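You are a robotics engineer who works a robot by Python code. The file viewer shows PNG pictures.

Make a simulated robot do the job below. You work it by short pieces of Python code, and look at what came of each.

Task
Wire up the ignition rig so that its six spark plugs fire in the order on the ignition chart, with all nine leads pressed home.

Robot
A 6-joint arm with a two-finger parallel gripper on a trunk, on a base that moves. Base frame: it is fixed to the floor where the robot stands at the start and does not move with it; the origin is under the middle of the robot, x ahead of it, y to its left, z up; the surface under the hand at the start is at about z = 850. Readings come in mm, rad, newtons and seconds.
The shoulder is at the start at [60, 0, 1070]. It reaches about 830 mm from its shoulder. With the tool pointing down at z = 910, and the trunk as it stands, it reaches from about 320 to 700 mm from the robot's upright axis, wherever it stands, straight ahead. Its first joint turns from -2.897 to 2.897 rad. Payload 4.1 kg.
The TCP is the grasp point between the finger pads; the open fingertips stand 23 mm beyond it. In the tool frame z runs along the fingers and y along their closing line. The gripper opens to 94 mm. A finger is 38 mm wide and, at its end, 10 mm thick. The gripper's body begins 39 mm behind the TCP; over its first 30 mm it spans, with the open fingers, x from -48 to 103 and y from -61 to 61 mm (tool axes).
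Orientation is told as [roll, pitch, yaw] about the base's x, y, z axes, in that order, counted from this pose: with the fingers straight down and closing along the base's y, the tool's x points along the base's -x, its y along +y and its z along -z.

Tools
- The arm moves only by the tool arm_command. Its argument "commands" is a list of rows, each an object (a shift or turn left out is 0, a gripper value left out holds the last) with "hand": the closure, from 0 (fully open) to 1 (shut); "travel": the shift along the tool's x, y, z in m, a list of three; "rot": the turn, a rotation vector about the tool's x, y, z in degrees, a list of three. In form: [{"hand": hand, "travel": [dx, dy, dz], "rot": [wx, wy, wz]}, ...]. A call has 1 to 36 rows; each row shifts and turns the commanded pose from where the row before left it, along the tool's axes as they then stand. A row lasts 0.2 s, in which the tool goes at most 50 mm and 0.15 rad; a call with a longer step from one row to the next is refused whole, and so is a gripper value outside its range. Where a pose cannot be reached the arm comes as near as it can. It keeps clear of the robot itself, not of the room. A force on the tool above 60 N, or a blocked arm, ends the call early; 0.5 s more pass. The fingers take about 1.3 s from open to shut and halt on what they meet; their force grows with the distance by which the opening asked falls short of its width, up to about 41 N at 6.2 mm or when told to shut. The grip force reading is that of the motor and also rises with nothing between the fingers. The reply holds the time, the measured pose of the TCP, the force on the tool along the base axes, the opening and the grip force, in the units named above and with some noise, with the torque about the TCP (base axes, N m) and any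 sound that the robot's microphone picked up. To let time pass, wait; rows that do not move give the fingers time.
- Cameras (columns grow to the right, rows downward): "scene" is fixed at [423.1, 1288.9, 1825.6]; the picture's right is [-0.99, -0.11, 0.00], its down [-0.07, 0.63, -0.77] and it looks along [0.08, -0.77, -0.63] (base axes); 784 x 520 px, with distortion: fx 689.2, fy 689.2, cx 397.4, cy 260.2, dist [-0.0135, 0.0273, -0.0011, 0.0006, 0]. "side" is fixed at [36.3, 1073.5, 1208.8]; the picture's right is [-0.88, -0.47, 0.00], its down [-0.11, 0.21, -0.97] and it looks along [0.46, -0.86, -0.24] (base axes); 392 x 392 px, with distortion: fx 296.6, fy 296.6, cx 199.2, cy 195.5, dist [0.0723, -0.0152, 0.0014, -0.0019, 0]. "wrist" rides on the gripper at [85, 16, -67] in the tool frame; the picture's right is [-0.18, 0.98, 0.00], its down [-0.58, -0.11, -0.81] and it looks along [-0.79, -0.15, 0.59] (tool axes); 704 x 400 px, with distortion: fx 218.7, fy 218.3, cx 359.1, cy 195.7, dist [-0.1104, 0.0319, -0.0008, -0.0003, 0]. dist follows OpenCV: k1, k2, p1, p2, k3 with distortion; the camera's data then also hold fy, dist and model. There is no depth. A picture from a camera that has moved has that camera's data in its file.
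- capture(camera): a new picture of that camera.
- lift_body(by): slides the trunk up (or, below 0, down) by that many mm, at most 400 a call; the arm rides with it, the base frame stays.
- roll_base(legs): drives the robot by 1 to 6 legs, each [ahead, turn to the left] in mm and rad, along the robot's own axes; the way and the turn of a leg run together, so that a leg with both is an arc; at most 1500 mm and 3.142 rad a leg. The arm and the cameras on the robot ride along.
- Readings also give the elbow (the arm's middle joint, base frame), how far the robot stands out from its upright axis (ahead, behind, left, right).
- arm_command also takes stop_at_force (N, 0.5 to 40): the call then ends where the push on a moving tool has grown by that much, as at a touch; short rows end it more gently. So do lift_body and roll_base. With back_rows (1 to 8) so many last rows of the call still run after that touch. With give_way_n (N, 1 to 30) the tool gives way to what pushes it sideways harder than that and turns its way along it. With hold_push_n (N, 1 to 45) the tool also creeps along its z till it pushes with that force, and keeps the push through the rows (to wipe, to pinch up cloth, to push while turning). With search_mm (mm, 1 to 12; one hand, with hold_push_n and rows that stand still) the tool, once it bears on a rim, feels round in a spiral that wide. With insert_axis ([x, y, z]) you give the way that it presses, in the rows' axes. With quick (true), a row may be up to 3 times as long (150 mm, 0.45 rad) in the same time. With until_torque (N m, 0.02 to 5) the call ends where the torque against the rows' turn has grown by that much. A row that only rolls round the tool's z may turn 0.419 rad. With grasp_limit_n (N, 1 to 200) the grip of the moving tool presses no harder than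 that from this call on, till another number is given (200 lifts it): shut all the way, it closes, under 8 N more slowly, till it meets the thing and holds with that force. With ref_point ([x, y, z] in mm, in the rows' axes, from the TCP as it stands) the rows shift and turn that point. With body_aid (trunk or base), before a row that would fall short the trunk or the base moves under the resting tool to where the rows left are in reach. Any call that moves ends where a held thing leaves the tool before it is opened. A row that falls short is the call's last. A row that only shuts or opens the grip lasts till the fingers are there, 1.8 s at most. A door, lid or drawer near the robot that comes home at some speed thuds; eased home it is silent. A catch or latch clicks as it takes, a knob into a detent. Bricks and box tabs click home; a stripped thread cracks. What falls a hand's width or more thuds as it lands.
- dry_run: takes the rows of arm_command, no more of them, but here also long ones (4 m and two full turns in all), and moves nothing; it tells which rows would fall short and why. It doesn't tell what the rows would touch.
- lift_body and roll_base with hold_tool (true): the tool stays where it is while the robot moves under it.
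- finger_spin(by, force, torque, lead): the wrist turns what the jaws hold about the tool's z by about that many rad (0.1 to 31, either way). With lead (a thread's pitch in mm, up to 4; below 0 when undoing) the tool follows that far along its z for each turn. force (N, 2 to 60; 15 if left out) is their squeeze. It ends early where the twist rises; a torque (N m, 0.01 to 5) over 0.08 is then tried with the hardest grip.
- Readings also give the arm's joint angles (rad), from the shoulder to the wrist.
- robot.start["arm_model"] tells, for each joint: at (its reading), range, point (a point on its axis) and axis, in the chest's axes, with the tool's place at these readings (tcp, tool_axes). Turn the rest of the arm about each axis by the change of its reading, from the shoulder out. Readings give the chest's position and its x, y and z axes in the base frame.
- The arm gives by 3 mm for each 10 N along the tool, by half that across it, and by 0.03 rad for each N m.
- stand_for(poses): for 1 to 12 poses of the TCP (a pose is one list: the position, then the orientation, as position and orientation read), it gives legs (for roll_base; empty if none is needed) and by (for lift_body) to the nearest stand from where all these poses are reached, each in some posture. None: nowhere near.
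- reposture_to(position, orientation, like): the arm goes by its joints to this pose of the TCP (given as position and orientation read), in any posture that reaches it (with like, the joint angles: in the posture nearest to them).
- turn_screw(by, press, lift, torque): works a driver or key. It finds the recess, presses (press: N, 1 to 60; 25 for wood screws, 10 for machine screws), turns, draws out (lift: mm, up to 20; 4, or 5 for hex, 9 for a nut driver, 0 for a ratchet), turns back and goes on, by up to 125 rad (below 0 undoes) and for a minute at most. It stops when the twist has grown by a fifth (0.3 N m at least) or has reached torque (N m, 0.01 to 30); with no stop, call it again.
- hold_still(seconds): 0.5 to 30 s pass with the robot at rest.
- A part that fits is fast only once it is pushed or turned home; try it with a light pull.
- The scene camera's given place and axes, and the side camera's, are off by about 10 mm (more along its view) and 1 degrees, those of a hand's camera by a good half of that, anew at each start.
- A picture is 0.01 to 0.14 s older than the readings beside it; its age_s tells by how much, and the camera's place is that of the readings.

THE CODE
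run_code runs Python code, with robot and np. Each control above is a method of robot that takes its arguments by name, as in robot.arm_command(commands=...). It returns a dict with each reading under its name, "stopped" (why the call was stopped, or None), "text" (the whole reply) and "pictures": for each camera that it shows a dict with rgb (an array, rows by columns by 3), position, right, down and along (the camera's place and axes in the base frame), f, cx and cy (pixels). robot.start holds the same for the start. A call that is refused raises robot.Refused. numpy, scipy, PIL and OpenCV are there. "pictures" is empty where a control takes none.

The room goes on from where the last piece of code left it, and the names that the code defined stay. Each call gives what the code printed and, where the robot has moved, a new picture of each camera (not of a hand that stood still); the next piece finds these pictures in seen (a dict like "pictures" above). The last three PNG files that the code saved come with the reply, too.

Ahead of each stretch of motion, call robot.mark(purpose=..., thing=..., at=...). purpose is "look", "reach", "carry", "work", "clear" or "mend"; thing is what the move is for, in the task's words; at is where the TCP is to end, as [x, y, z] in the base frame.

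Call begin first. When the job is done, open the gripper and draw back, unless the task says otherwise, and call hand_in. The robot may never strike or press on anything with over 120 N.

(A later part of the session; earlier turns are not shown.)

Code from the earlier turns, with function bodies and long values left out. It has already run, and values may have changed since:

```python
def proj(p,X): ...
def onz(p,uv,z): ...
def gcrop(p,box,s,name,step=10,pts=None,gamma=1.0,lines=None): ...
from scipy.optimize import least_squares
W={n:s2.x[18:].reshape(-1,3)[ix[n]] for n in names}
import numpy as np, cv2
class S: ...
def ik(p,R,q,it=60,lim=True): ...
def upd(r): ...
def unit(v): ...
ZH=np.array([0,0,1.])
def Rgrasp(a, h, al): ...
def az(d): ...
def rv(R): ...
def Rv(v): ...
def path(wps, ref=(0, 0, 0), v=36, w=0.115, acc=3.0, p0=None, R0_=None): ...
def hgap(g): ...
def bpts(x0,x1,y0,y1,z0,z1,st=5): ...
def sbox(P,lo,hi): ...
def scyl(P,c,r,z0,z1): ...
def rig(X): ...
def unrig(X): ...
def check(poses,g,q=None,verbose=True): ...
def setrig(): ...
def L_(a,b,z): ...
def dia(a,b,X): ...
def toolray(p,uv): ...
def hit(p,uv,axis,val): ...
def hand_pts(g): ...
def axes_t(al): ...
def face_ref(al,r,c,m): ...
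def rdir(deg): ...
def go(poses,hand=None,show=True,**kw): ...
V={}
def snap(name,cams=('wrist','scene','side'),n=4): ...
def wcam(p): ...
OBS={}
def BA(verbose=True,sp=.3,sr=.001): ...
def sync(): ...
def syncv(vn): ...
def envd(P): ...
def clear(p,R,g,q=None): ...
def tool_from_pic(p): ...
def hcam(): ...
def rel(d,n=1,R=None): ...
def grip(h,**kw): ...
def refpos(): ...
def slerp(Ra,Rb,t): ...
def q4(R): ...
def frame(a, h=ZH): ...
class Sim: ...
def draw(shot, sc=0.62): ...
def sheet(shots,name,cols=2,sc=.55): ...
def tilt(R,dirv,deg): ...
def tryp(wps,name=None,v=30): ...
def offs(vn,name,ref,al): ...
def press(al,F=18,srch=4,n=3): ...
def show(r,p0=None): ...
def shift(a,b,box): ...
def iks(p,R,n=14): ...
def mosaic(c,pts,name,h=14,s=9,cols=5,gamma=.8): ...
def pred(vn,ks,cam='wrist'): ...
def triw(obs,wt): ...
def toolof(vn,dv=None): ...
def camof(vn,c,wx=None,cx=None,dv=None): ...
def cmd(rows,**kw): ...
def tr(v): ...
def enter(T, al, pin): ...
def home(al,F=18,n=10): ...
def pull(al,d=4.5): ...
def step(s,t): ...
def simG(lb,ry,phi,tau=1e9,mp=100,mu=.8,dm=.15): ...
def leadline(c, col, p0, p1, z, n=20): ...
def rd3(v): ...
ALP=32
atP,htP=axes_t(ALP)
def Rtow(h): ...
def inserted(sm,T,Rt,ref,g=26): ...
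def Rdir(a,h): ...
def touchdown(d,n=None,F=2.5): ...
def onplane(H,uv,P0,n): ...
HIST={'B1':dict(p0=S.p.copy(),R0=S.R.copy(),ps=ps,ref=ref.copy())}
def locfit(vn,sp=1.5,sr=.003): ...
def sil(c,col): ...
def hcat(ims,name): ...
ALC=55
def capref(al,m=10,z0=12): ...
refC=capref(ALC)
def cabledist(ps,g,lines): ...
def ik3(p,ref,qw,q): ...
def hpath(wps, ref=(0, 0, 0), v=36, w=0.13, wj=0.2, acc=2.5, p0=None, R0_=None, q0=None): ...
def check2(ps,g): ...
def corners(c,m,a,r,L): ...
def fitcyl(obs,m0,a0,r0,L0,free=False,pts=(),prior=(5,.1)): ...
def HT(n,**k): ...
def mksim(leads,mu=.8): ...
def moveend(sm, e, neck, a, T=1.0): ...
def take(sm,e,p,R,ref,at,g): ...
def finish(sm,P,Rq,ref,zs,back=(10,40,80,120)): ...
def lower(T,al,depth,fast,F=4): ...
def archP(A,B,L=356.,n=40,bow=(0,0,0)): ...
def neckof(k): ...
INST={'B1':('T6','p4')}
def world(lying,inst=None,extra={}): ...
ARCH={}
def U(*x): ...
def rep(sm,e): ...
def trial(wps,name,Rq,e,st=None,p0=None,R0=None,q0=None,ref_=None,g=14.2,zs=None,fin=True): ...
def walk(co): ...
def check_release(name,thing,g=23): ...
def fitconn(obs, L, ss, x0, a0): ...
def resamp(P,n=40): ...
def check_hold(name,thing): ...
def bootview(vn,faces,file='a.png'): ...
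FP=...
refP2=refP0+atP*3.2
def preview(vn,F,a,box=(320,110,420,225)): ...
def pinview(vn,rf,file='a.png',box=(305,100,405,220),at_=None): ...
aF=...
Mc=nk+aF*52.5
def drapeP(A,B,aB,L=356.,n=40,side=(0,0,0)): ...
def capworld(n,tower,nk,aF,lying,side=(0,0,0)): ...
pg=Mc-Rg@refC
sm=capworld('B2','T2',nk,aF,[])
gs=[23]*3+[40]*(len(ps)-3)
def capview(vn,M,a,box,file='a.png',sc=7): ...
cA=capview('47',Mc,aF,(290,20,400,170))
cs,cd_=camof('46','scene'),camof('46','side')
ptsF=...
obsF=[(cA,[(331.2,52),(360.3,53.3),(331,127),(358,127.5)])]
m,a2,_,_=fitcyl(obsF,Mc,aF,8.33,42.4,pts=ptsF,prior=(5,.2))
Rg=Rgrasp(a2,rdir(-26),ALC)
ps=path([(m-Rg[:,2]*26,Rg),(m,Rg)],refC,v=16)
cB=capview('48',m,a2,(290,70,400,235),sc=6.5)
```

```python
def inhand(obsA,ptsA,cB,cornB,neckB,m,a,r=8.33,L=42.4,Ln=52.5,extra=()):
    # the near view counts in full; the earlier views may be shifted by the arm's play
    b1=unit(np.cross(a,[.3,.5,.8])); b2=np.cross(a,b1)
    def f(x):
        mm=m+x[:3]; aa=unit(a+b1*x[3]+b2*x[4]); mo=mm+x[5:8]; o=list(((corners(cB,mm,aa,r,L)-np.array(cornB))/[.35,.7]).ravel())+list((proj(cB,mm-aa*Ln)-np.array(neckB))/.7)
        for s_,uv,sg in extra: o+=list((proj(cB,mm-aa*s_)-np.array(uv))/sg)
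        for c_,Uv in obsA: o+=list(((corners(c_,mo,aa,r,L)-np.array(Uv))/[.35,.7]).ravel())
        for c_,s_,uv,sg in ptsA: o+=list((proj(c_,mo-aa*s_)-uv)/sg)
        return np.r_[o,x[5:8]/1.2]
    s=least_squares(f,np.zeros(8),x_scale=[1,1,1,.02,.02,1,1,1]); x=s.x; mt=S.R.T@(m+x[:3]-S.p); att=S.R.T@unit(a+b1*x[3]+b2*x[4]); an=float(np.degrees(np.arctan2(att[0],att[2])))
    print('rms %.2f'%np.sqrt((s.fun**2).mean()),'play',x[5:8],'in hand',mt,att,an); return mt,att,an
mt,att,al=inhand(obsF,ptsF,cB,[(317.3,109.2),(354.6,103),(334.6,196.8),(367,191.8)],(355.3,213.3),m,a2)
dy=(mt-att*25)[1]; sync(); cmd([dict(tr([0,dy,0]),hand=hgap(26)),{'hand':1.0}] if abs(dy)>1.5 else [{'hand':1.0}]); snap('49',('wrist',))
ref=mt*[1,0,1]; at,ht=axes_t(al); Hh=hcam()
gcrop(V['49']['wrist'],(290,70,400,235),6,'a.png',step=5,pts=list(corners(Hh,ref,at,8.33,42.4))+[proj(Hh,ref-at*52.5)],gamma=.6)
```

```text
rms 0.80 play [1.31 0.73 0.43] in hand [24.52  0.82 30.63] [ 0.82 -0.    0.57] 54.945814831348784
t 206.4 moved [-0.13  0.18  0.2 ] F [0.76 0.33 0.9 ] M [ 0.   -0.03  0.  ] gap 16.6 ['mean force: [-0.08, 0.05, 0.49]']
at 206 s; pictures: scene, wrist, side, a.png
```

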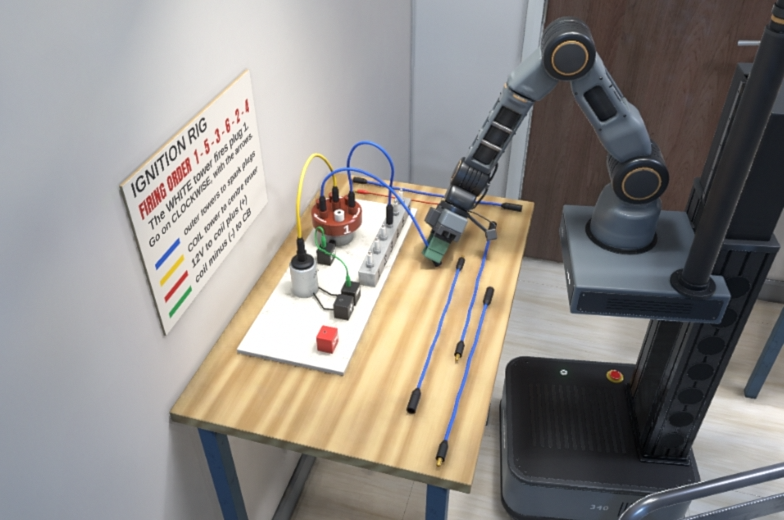

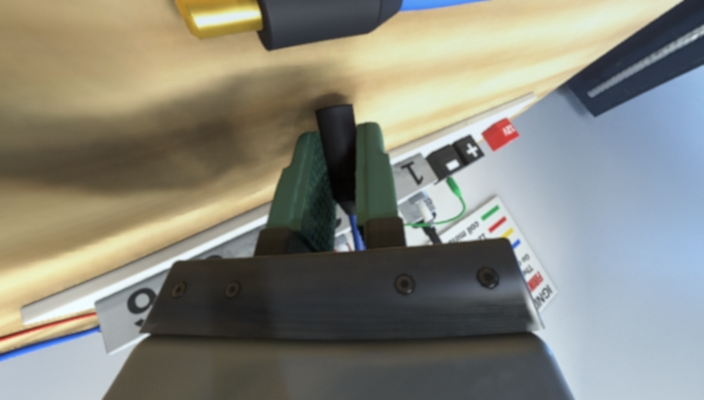

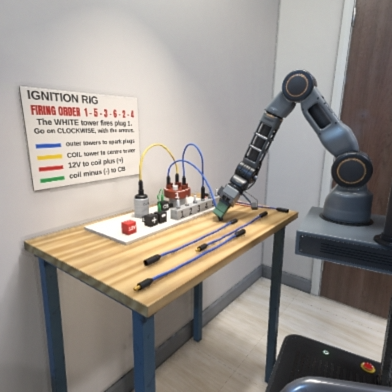

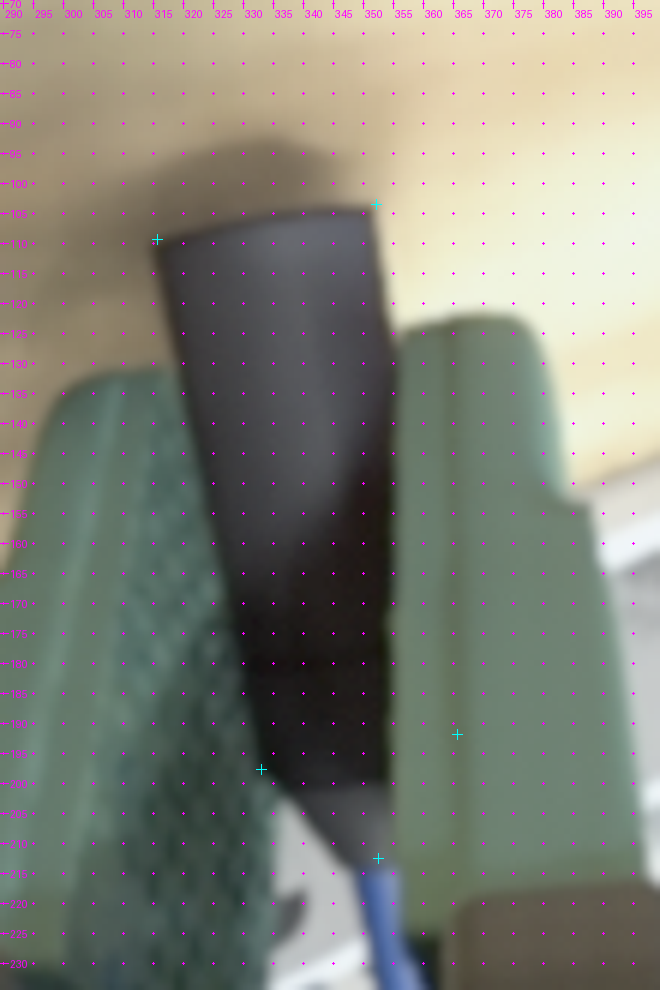

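```python
Rq=Rgrasp(-ZH,rdir(-30),al); sync()
w5=[(U(-238,28,915),S.R.copy()),(U(-200,12,1060),Rgrasp(rd3([-.5,0.05,-.86]),rdir(-29),al)),(U(-165,-60,1080),Rgrasp(rd3([-.35,-.2,-.9]),rdir(-32),al)),(U(-125,-78,1000),Rgrasp(rd3([-.1,-.06,-1]),rdir(-31),al)),(W['p5']+ZH*10,Rq)]
ps=hpath(w5,ref); check2(ps,16.5); assert np.abs(np.diff(S.Qplan,axis=0)).max()<.25
robot.mark(purpose='carry',thing='blue lead cap to spark plug 5',at=(W['p5']-Rq@ref).tolist())
r=go(ps); snap('50')
pp=pred('50',['p5','p6','p3','p2','p1','p5c','p6c','p3c','T5','T4']); print({k:v.round(1).tolist() for k,v in pp.items()})
Hh=hcam(); gcrop(V['50']['wrist'],(180,10,520,170),4.5,'a.png',pts=list(pp.values())+[proj(Hh,ref)],gamma=.9)
```

```text
rows 20 err 0.0 limit margin 0.33 j6 0.43 0.76 end [ 0.22  0.41  2.12  2.05  0.52 -2.47] {'finger': (9.8, 'table', 0), 'body': (44.3, 'table', 0), 'cam': (49.0, 'table', 0), 'arm': (119.9, 'p4', 0)}
t 210.9 p [565.5 -29.9 986.6] err [-0.95  0.85  0.21] [-0.15 -0.06 -0.1 ] F [-0.5  0.   0.6] M [-0.01, -0.01, -0.01] gap 16.5 gf 41.4 q [ 0.22  0.41  2.12  2.06  0.53 -2.48] cz 1070.2 | None ["joints allow a turn about the tool's z of: [5.411, -0.524]"]
{'p5': [328.2, 83.5], 'p6': [204.2, 98.1], 'p3': [480.8, 74.9], 'p2': [526.5, 73.6], 'p1': [562.1, 71.6], 'p5c': [324.8, 63.6], 'p6c': [197.1, 74.3], 'p3c': [480.6, 60.3], 'T5': [345.6, 124.7], 'T4': [333.6, 126.6]}
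at 211 s; pictures: scene, wrist, side, a.png
```

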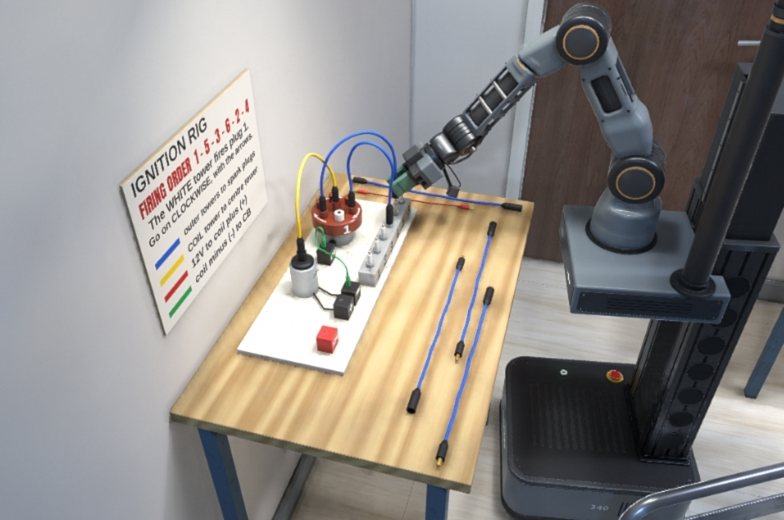

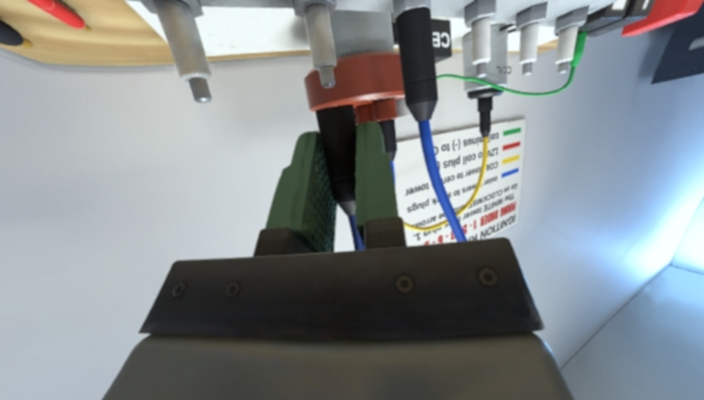

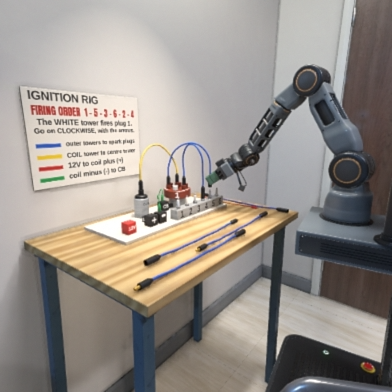

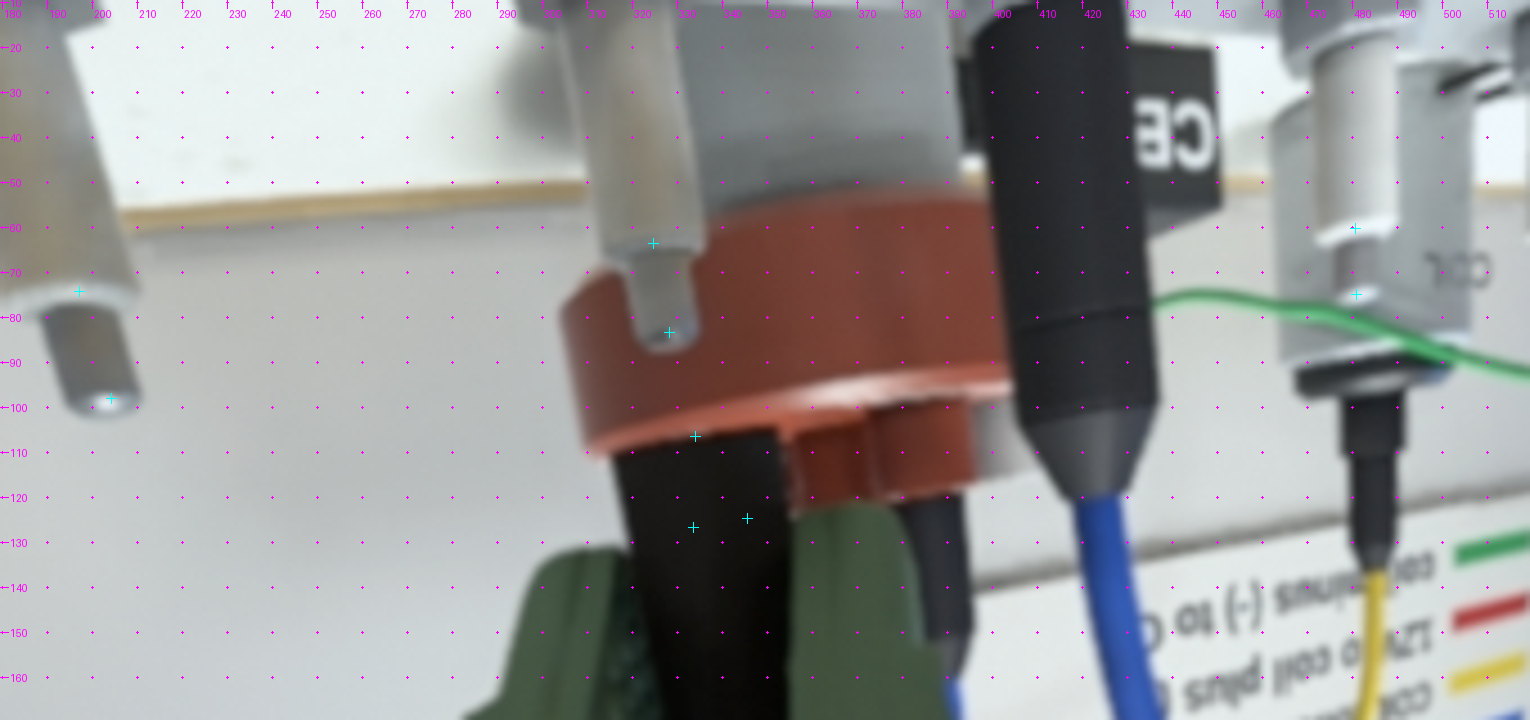

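```python
OBS[('50','wrist')]={'p5':(327.7,84.7),'p6':(202.7,99),'p3':(481,75),'p5c':(324.7,65),'p6c':(195.5,76),'p3c':(480.8,61)}
locfit('50'); T=offs('50','p5',ref,al)
robot.mark(purpose='work',thing='blue lead cap onto spark plug 5',at=(S.p+S.R@T-ZH*31.5).tolist())
sync(); lower(T,al,9,-2); r=press(al,F=26,srch=3)
if 'snap' in r['text']: check_hold('p5','blue lead cap on spark plug 5')
print(rig(S.p+S.R@ref)); snap('51')
```

```text
dv [ 0.63  0.36 -0.54  0.04 -0.01  0.02] res [-0.0, -0.2, 0.2, 0.5, 0.1, 0.5, -0.4, -0.4, 0.1, -0.3, 0.0, -0.1]
p5 along 9.68  toward hand 0.14  y -1.12 | tool(fit)-reading [ 0.63  0.36 -0.54]
t 212.4 moved [  2.23   1.19 -18.4 ] F [-0.31  0.05 -0.5 ] M [0.   0.   0.02] gap 16.5 []
depth 8.7
moved [ -0.29  -2.48 -22.5 ] F [-2.79 -0.27  3.6 ] M [-0.03, 0.1, 0.03] gap 16.5 t 216.2
mean force: [-1.01, -0.59, 9.01]
joints allow a turn about the tool's z of: [5.585, -0.349]
the tool went since the first touch: [-1.5, -1.1, -21.3]
heard: snap
stopped in row 3: it sank and bears again, or is held from two sides; the commanded pose is now the measured one
t 217.1 moved [0.18 0.13 0.4 ] F [-2.05 -1.05 -9.9 ] M [-0.09  0.18 -0.03] gap 16.5 ['mean force: [-2.52, -0.91, -10.41]']
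pull 9.8 N, moved 0.4
[-115.31  -74.7   908.69]
at 217 s; pictures: scene, wrist, side
```

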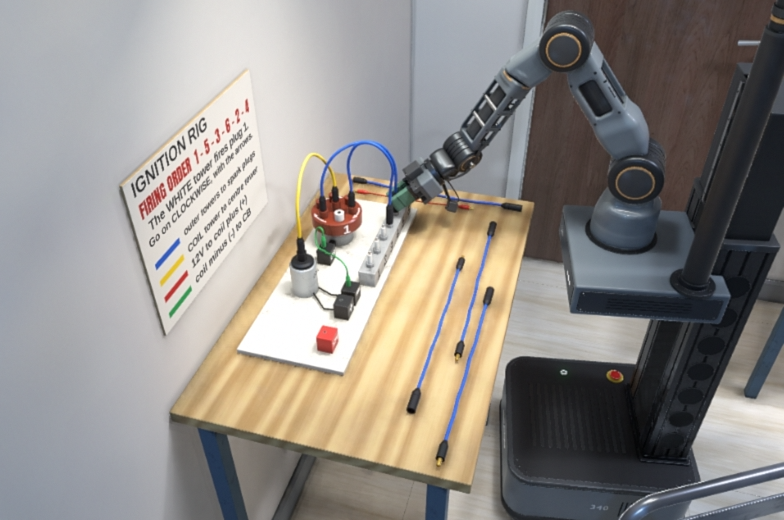

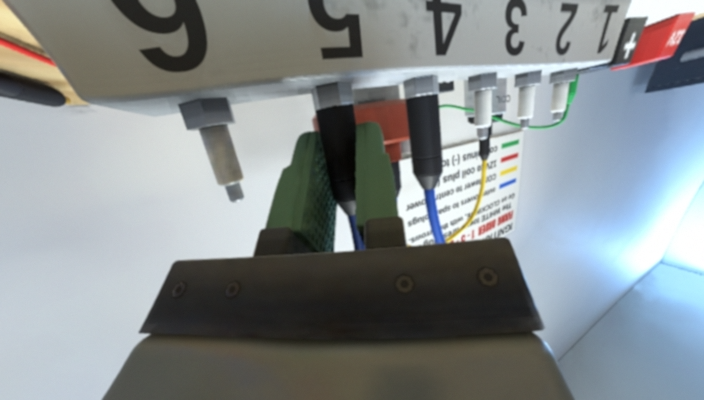

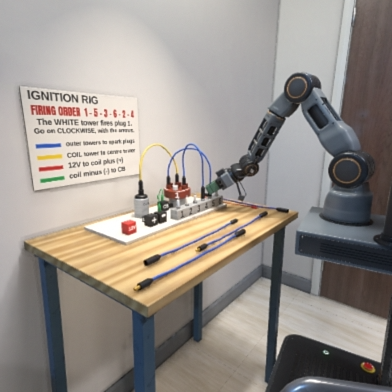

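```python
INST['B2']=('T2','p5'); ARCH['B2']=sm.line('B2')[0].copy(); ARCH['Y']=sm.line('Y')[0].copy(); ARCH['B1']=sm.line('B1')[0].copy()
for k in ('T3','T5','T4'):
  for h in (-60,-70,-80,-90):
    R=Rtow(h); p=W[k]-R@refP2; q,e=ik(p,R,np.array([0.11,0.83,1.19,0.6,0.89,-1.32])); print(k,h,q.round(2),round(e,1),clear(p,R,23,q)[:2],[cabledist([(p,R)],14,[unrig(ARCH[n])])[0] for n in ARCH])
sm=world(['B3','B4','B5']); L0={n:sm.line(n)[0].copy() for n in sm.L}
c=camof('51','scene'); c2=camof('51','side'); Ls=[L0[n] for n in INST]
a=gcrop(c,(285,125,435,260),6,None,step=0,lines=[proj(c,unrig(L)) for L in Ls]); b=gcrop(c2,(130,130,230,220),9,None,step=0,lines=[proj(c2,unrig(L)) for L in Ls]); hcat([a,b],'b.png')
bootview('51',{k:FP[k] for k in ['B3','B6']})
```

```text
T3 -60 [ 0.11  0.99  0.9   0.56  0.99 -1.24] 0.0 [(-0.7, 'finger', 'TCboot'), (25.5, 'body', 'TCboot')] [15, 20, -1]
T3 -70 [ 0.13  1.09  0.72  0.56  1.16 -1.36] 0.0 [(2.1, 'finger', 'TCboot'), (28.5, 'body', 'TCboot')] [20, 22, 4]
T3 -80 [ 0.14  1.3   0.32  0.55  1.42 -1.42] 0.0 [(1.2, 'finger', 'T4'), (32.0, 'body', 'TCboot')] [24, 24, 10]
T3 -90 [ 0.14  1.45  0.03  0.55  1.63 -1.5 ] 20.2 [(1.2, 'finger', 'T4'), (35.4, 'body', 'TCboot')] [30, 26, 14]
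T5 -60 [ 0.17  0.77  1.31  0.64  0.87 -1.42] 0.0 [(8.0, 'finger', 'T6boot'), (44.6, 'body', 'p5')] [20, 14, 35]
T5 -70 [ 0.18  0.83  1.2   0.63  1.01 -1.55] 0.0 [(10.3, 'finger', 'T6boot'), (47.4, 'body', 'p5')] [22, 21, 34]
T5 -80 [ 0.19  0.9   1.07  0.61  1.16 -1.67] 0.0 [(10.6, 'finger', 'T5'), (53.9, 'body', 'p5')] [24, 31, 32]
T5 -90 [ 0.19  0.99  0.9   0.58  1.31 -1.77] 0.0 [(10.6, 'finger', 'T5'), (55.9, 'body', 'TCboot')] [26, 40, 30]
T4 -60 [ 0.17  0.9   1.06  0.59  0.96 -1.34] 0.0 [(2.0, 'finger', 'T5'), (44.9, 'body', 'T6boot')] [23, 42, 21]
T4 -70 [ 0.18  0.98  0.92  0.59  1.11 -1.47] 0.0 [(6.3, 'finger', 'T5'), (49.5, 'body', 'TCboot')] [32, 50, 25]
T4 -80 [ 0.19  1.09  0.72  0.58  1.29 -1.57] 0.0 [(9.8, 'finger', 'T5'), (52.9, 'body', 'TCboot')] [40, 55, 27]
T4 -90 [ 0.19  1.35  0.22  0.56  1.58 -1.59] 0.1 [(10.6, 'finger', 'T4'), (55.8, 'body', 'TCboot')] [46, 57, 30]
at 217 s; pictures: b.png, a.png
```

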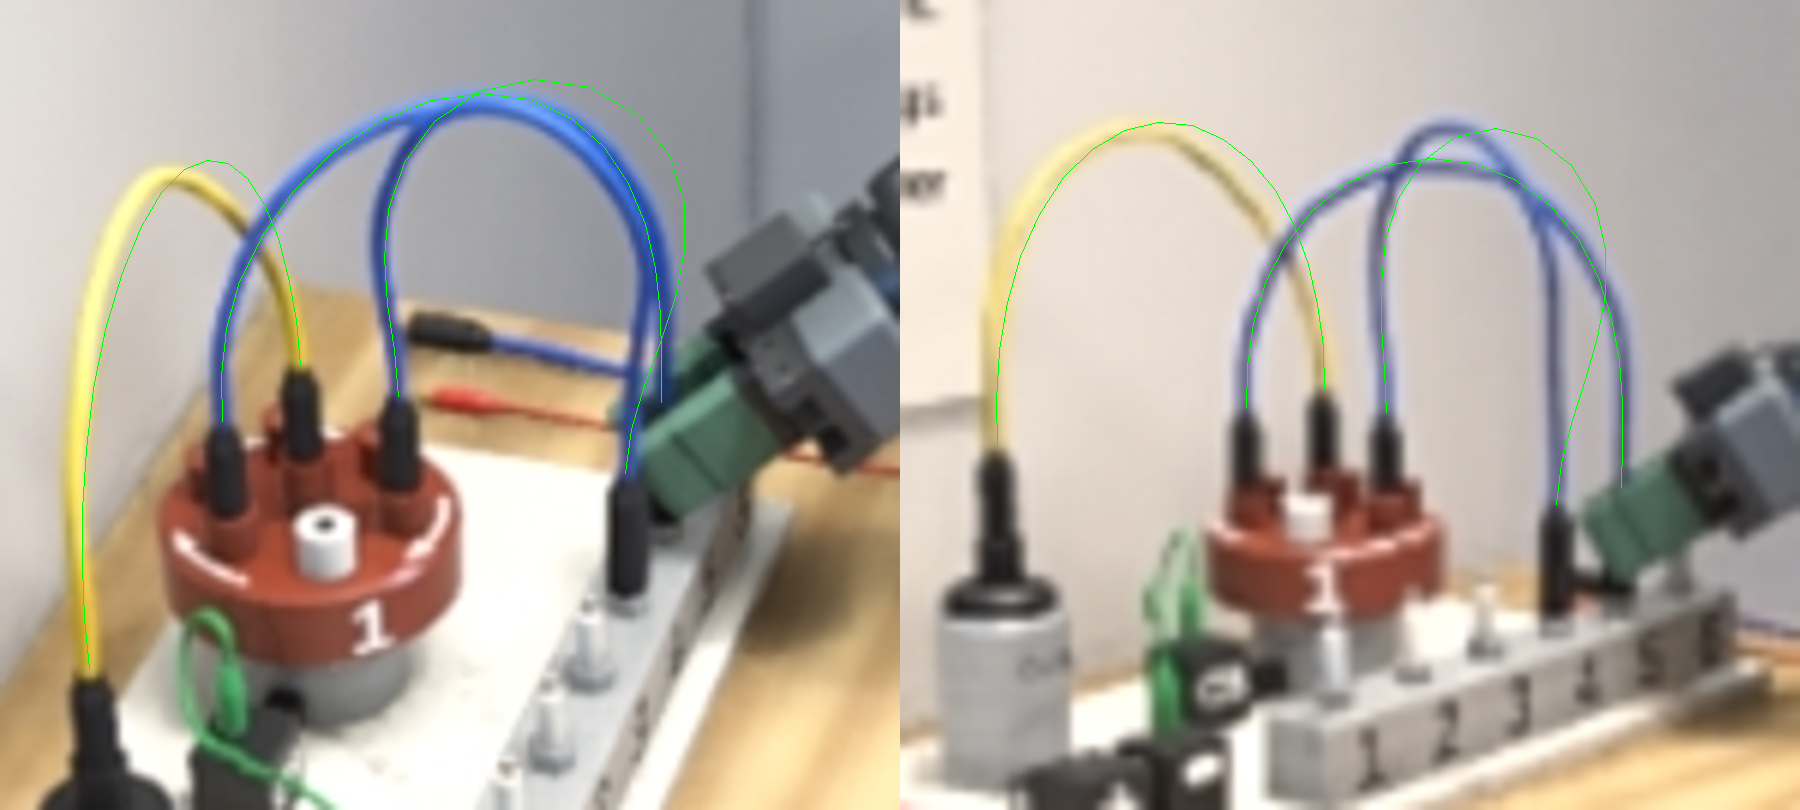

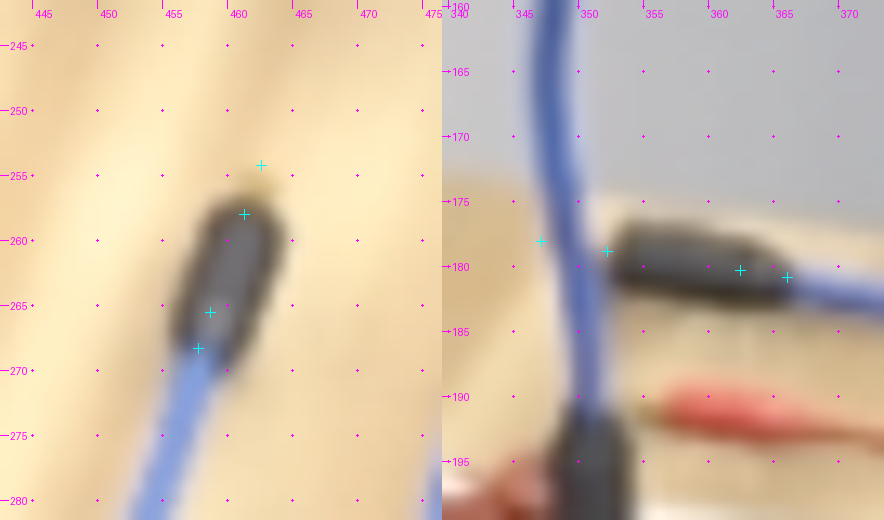

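```python
Fb=U(-293.3,0.5,858.3); ab=rd3([-.01,-1,0]); Rpk=Rgrasp(ab,ZH,ALP); ppk=Fb-Rpk@refP2; qpk=ik(ppk,Rpk,np.array([-0.57,0.86,1.77,-0.69,1.39,-0.38]))[0]
take(sm,'B3A',ppk,Rpk,refP2,atP,14.2); st0=sm.save()
Rq=Rtow(-70)
w3=[(U(-293,-2,920),Rgrasp(rd3([0,-1,-.15]),ZH,ALP)),
     (U(-280,-70,1020),Rdir([0.15,-.7,-.7],[0,-.7,.7])),
     (U(-200,-150,1085),tilt(Rtow(-85),rdir(15),24)),
     (U(-50,-110,1080),tilt(Rtow(-78),rdir(-10),24)),
     (U(30,-35,1030),tilt(Rq,rdir(-15),14)),
     (W['T3']+ZH*24,Rq)]
ps,sh=trial(w3,'T3',Rq,'B3B',st0,ppk,Rpk,qpk,ref_=refP2); sheet(sh,'a.png'); print(S.Qplan[::3].round(2))
print(*[cabledist(ps,14,[unrig(L0[n])]) for n in INST],sep='\n')
```

```text
rows 26 err 0.0 limit margin 0.43 j6 0.95 1.41 end [ 0.13  1.08  0.68  0.55  1.21 -1.33] {'finger': (7.2, 'table', 0), 'body': (19.3, 'table', 0), 'cam': (88.0, 'T5', 25), 'arm': (76.7, 'table', 0)}
B3B neck [-188.  -91.  948.] dir [-0.4  -0.17 -0.9 ] moved {'B4': 0, 'B5': 0, 'B1': 1, 'Y': 1, 'B2': 16}
B3B neck [-160. -117.  903.] dir [-0.25 -0.23 -0.94] moved {'B4': 0, 'B5': 0, 'B1': 0, 'Y': 0, 'B2': 2}
[[-0.58  0.84  1.76 -0.67  1.41 -0.38]
 [-0.5   0.5   1.92 -0.59  1.3  -0.59]
 [-0.29  0.14  2.1  -0.43  1.04 -0.93]
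 [ 0.04 -0.04  2.11 -0.07  0.95 -1.5 ]
 [ 0.37 -0.03  2.05  0.43  0.95 -2.07]
 [ 0.46  0.17  1.88  0.81  0.96 -2.28]
 [ 0.38  0.47  1.52  0.91  0.97 -2.15]
 [ 0.24  0.75  1.15  0.8   0.97 -1.78]
 [ 0.13  1.05  0.72  0.57  1.19 -1.36]]
[149, 145, 135, 121, 110, 103, 103, 106, 106, 109, 117, 123, 125, 128, 119, 104, 89, 82, 86, 78, 62, 50, 28, 21, 20, 20]
[253, 254, 247, 244, 242, 243, 245, 248, 250, 253, 258, 262, 261, 257, 239, 209, 181, 154, 130, 103, 72, 41, 19, 12, 11, 9]
[178, 174, 169, 160, 149, 142, 138, 140, 141, 141, 137, 134, 133, 129, 114, 90, 70, 51, 45, 49, 40, 28, 23, 24, 19, 16]
at 217 s; pictures: a.png
```

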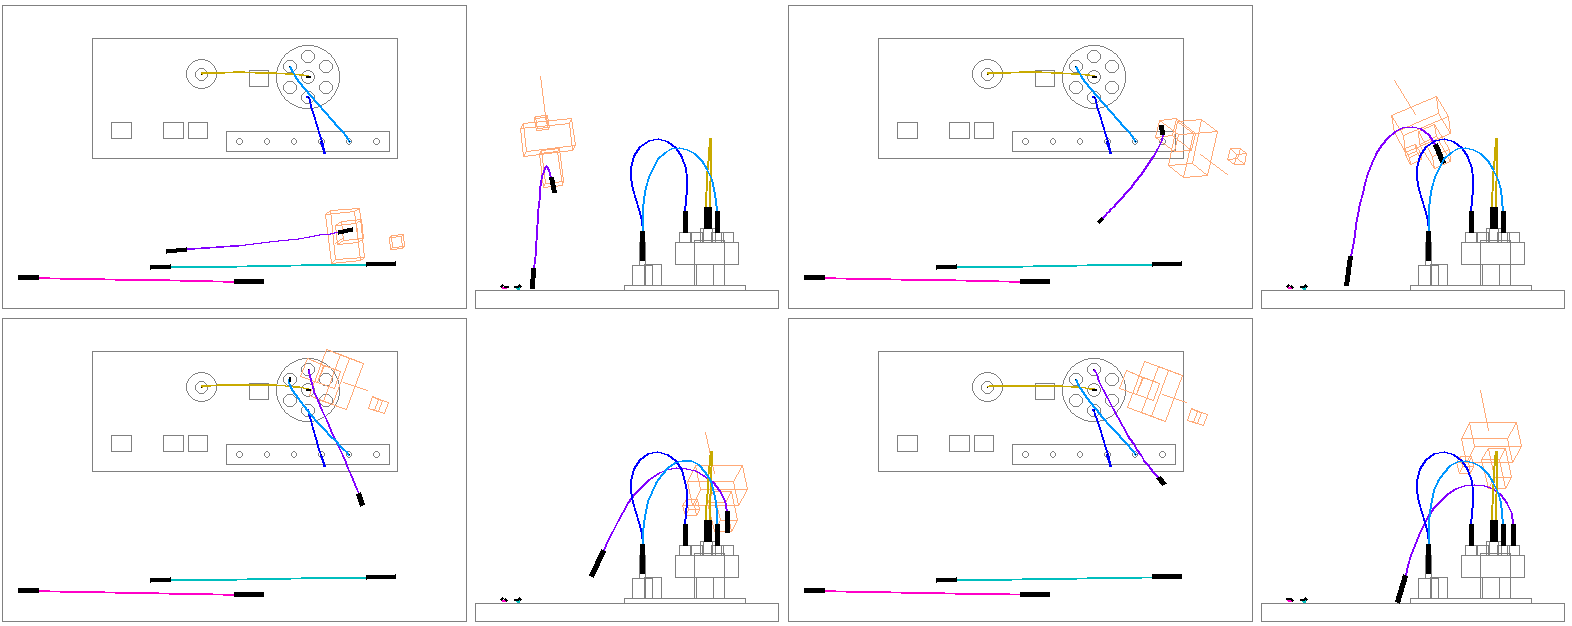

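```python
w3=[(U(-293,-2,920),Rgrasp(rd3([0,-1,-.15]),ZH,ALP)),
     (U(-275,-70,1015),Rdir([0.15,-.7,-.7],[0,-.7,.7])),
     (U(-190,-150,1065),tilt(Rtow(-85),rdir(20),24)),
     (U(-65,-125,1035),tilt(Rtow(-80),rdir(-2),22)),
     (U(12,-50,997),tilt(Rq,rdir(-8),10)),
     (W['T3']+ZH*24,Rq)]
ps,sh=trial(w3,'T3',Rq,'B3B',st0,ppk,Rpk,qpk,ref_=refP2); sheet(sh,'a.png')
print(*[cabledist(ps,14,[unrig(L0[n])]) for n in INST],sep='\n')
```

```text
rows 25 err 0.0 limit margin 0.43 j6 0.89 1.41 end [ 0.13  1.08  0.68  0.55  1.21 -1.33] {'finger': (7.3, 'table', 0), 'body': (19.4, 'table', 0), 'cam': (88.0, 'T5', 24), 'arm': (76.8, 'table', 0)}
B3B neck [-159. -117.  905.] dir [-0.26 -0.26 -0.93] moved {'B4': 0, 'B5': 0, 'B1': 3, 'Y': 1, 'B2': 15}
B3B neck [-160. -120.  902.] dir [-0.25 -0.27 -0.93] moved {'B4': 0, 'B5': 0, 'B1': 0, 'Y': 0, 'B2': 2}
[149, 145, 134, 120, 108, 101, 100, 101, 99, 101, 109, 116, 118, 118, 106, 95, 89, 94, 90, 70, 49, 31, 19, 19, 20]
[253, 253, 247, 243, 241, 241, 242, 244, 243, 245, 249, 252, 249, 241, 214, 185, 158, 134, 108, 77, 44, 17, 10, 10, 9]
[178, 174, 169, 159, 148, 139, 135, 135, 133, 131, 126, 121, 118, 112, 89, 67, 50, 45, 50, 31, 29, 28, 27, 19, 16]
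at 217 s; pictures: a.png
```

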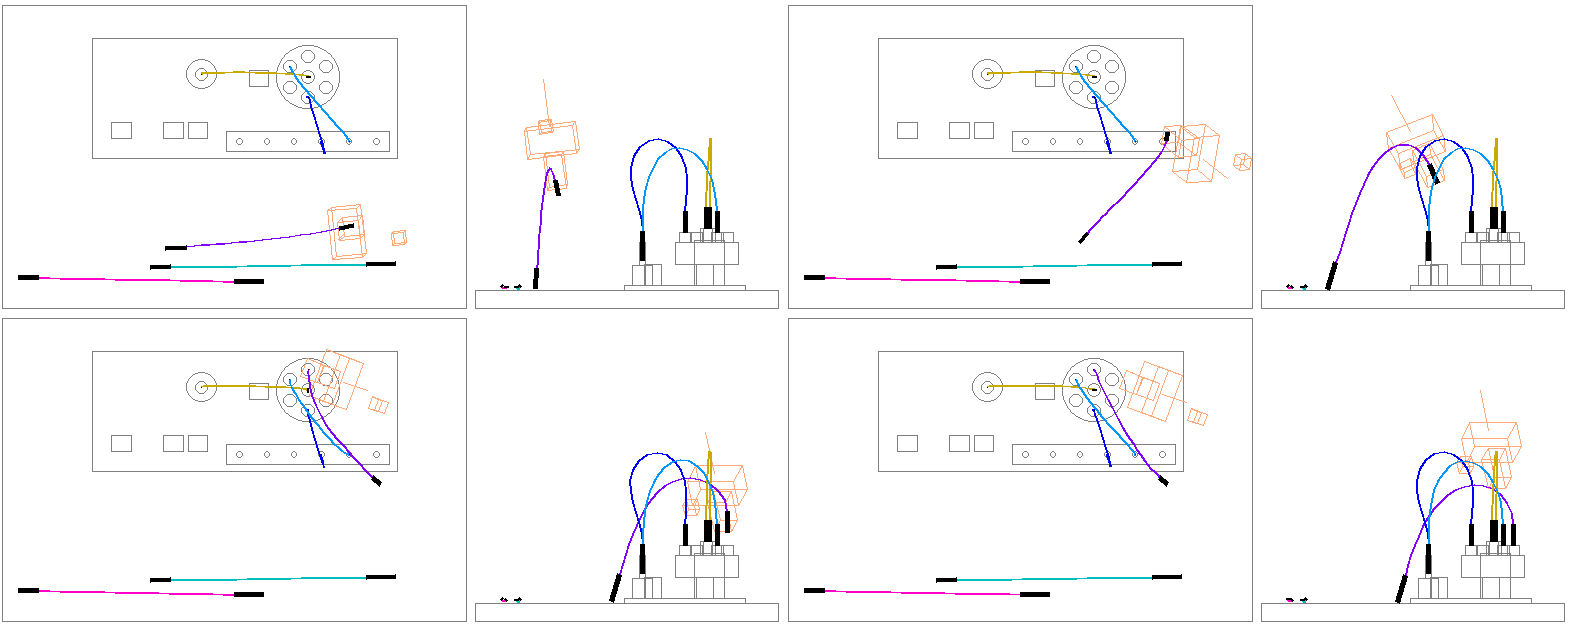

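```python
sync(); pr=S.p+S.R@refP2; Rs=S.R.copy()
wps=[(pr-Rs[:,2]*35+ZH*5,Rs),(U(-205,-95,1000),.22),(U(-280,-30,965),.8),(Fb+ZH*32,Rpk,qpk)]
ps=hpath(wps,refP2); gs=[27]*3+[32]*(len(ps)-3); ok=check2(ps,gs); print(cabledist(ps,32,[unrig(L0[k]) for k in L0])); print(S.Qplan[::3].round(2))
assert ok
robot.mark(purpose='clear',thing='blue lead cap on spark plug 5',at=S.p.tolist()); grip(hgap(27))
robot.mark(purpose='reach',thing='blue lead (pin for the third tower)',at=ppk.tolist())
r=go(ps,[hgap(g) for g in gs]); snap('52')
c=preview('52',Fb,ab)
```

```text
rows 26 err 0.0 limit margin 0.21 j6 0.61 1.45 end [-0.58  0.79  1.77 -0.67  1.45 -0.42] {'finger': (2.4, 'p5', 1), 'body': (35.4, 'p6', 0), 'cam': (45.5, 'table', 0), 'arm': (99.8, 'table', 25)}
[10, 10, 26, 51, 71, 83, 88, 91, 94, 96, 91, 80, 72, 65, 54, 45, 47, 57, 66, 75, 86, 70, 55, 39, 30, 27]
[[ 0.23  0.5   2.14  2.21  0.61 -2.67]
 [ 0.36  0.24  2.33  1.84  0.69 -2.39]
 [ 0.46  0.17  2.28  1.26  0.87 -1.93]
 [ 0.37  0.22  2.12  0.8   1.01 -1.57]
 [ 0.19  0.27  1.97  0.43  1.12 -1.28]
 [-0.02  0.34  1.88  0.11  1.22 -1.03]
 [-0.23  0.43  1.82 -0.19  1.31 -0.79]
 [-0.42  0.59  1.8  -0.45  1.38 -0.59]
 [-0.57  0.77  1.77 -0.65  1.45 -0.43]]
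gap 26.6 gf 0.0 F [-0.3 -0.2 -0.2] p [567.6 -31.3 946.2] None []
t 224.4 p [420.5 106.6 910.9] err [-0.25  0.06 -0.2 ] [ 0.07 -0.66  0.11] F [0.3 0.5 0. ] M [0.01, 0.0, 0.01] gap 31.9 gf 0.0 q [-0.58  0.78  1.77 -0.67  1.45 -0.41] cz 1070.8 | None ["joints allow a turn about the tool's z of: [3.316, -2.443]"]
[[346.6, 155.3], [367.6, 153.1], [350.4, 194.9], [371.8, 192.8], [355.2, 135.2], [362.5, 208.3]]
at 224 s; pictures: scene, wrist, side, a.png
```

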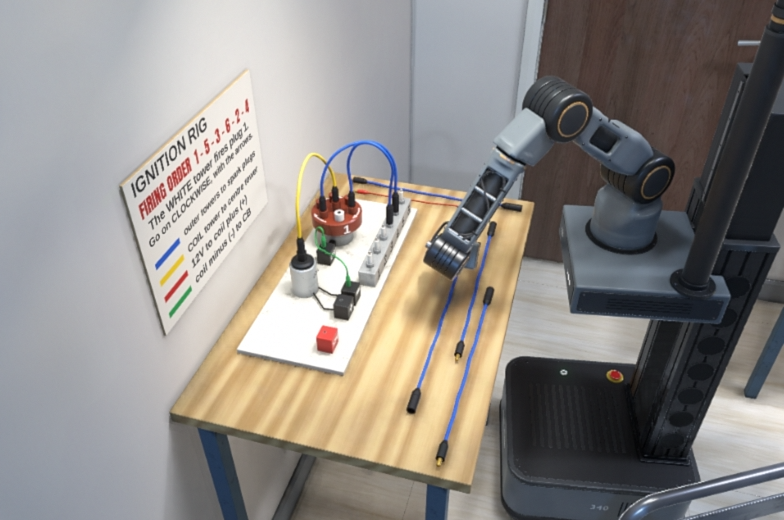

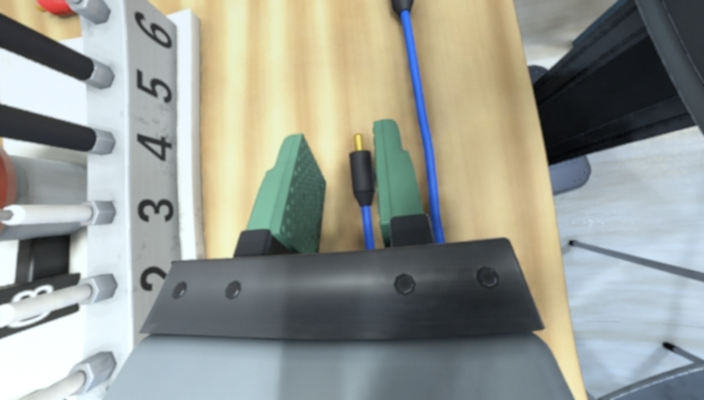

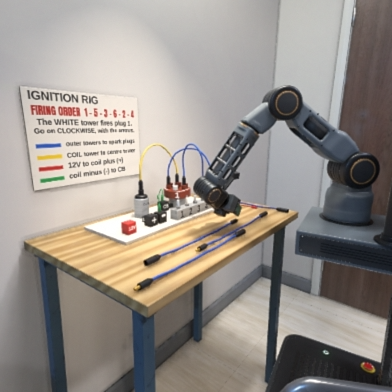

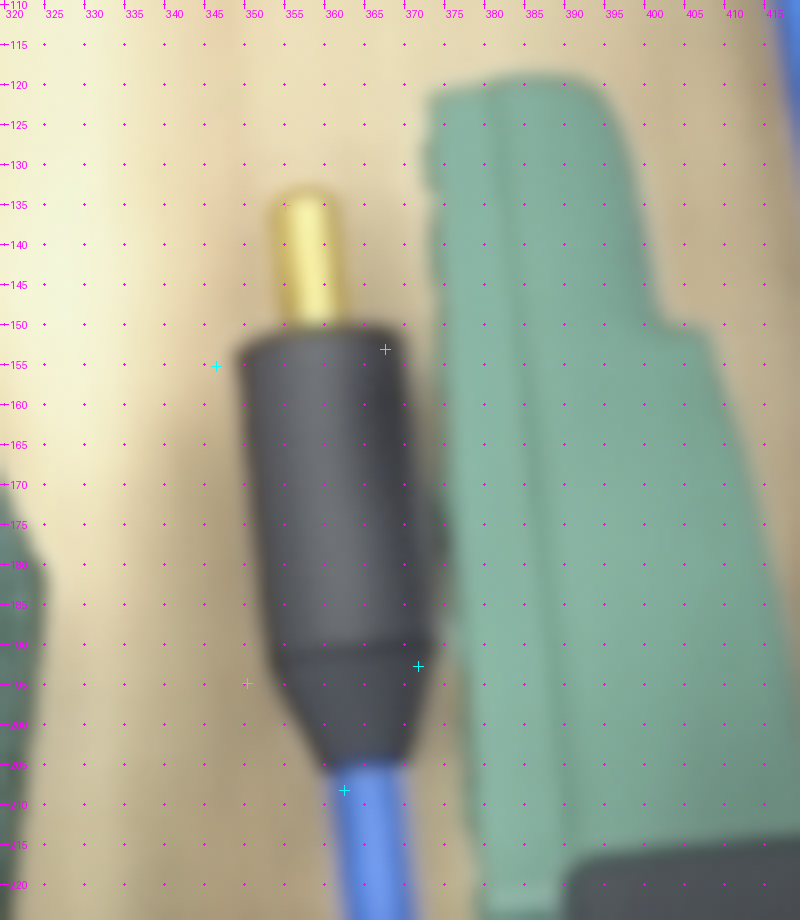

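```python
Fb=onz(c,np.array([359.5,152.3]),858.3); print(rig(Fb)); Fb=Fb-ab*.5
robot.mark(purpose='reach',thing='blue lead (pin for the third tower)',at=(Fb-Rpk@refP2).tolist())
sync(); ps=path([(Fb+ZH*3.5,Rpk)],refP2,v=14); go(ps,hgap(26)); touchdown(9)
snap('53',('wrist',)); print(rig(S.p+S.R@refP2)); pinview('53',refP2)
```

```text
[-295.12   -0.69  858.3 ]
t 225.6 p [419.3 105.  883. ] err [ 0.46 -1.16  0.4 ] [-0.16 -0.03  0.04] F [ 0.4 -0.6 -0.1] M [0.01, -0.02, 0.0] gap 25.5 gf 0.1 q [-0.58  0.85  1.76 -0.68  1.41 -0.38] cz 1070.8 | None ["joints allow a turn about the tool's z of: [3.316, -2.618]"]
t 227.5 moved [ 1.86  0.41 -4.4 ] F [ 0.2  -0.58  1.  ] M [0.02 0.02 0.02] gap 25.5 ["stopped in row 7: the force on the tool changed by as much as was asked; the commanded pose now lies on the row's line, as far along as the tool got"]
[-292.57   -0.9   857.88]
[[345.0, 117.3], [347.3, 140.8], [334.0, 141.8], [360.4, 139.4], [338.6, 191.6], [365.6, 188.9]]
at 228 s; pictures: scene, wrist, side, a.png
```

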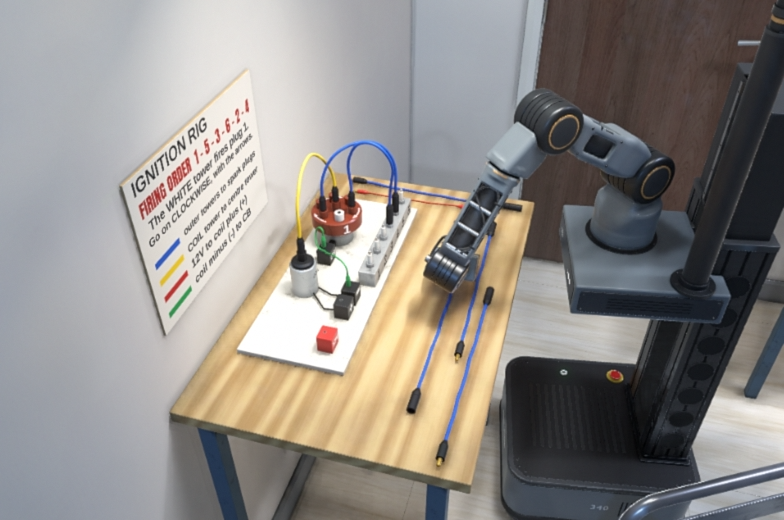

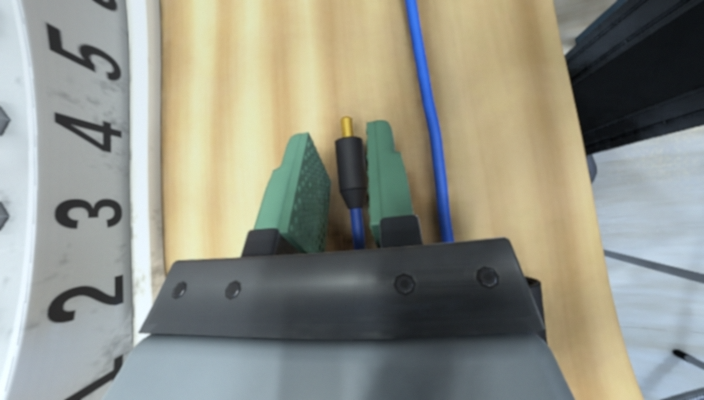

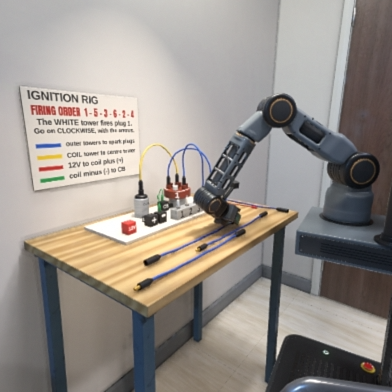

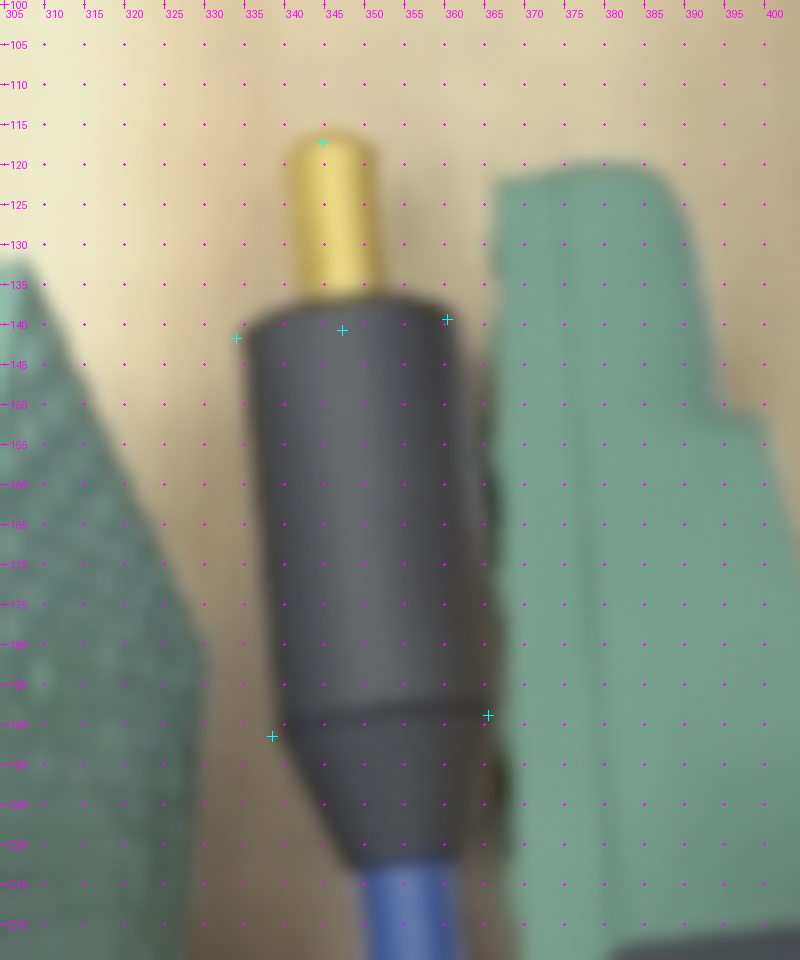

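```python
grip(1.0); ref=refP2+atP*.5; al=ALP
assert 13.5<S.gap<15
sync(); ps=hpath(w3,ref); assert check2(ps,14.3)
HIST['B3']=dict(p0=S.p.copy(),R0=S.R.copy(),ps=ps,ref=ref.copy())
robot.mark(purpose='carry',thing='blue lead to the third tower (clockwise from white)',at=(W['T3']-Rq@ref).tolist())
r=go(ps); snap('54')
pp=pred('54',['T1','T3','T4','T5']); print(pp)
Hh=hcam(); gcrop(V['54']['wrist'],(290,10,470,170),6,'a.png',pts=list(pp.values())+[proj(Hh,ref+atP*14)],gamma=.8)
```

```text
gap 14.3 gf 40.7 F [-0.5  0.7  0.4] p [421.1 105.3 878.6] None []
rows 25 err 0.0 limit margin 0.44 j6 0.89 1.4 end [ 0.13  1.08  0.67  0.55  1.22 -1.33] {'finger': (6.8, 'table', 0), 'body': (18.7, 'table', 0), 'cam': (88.3, 'T5', 24), 'arm': (75.9, 'table', 0)}
t 233.8 p [ 729.6    2.5 1011.8] err [-2.02 -0.48 -0.72] [ 0.49  0.11 -0.18] F [ 0.   0.1 -0.8] M [0.01, -0.05, 0.01] gap 14.3 gf 41.1 q [ 0.13  1.07  0.69  0.56  1.21 -1.33] cz 1070.8 | None ["joints allow a turn about the tool's z of: [4.189, -1.571]"]
{'T1': array([449.86,  94.28]), 'T3': array([340.88, 102.57]), 'T4': array([335.15,  58.49]), 'T5': array([426.82,  14.19])}
at 236 s; pictures: scene, wrist, side, a.png
```

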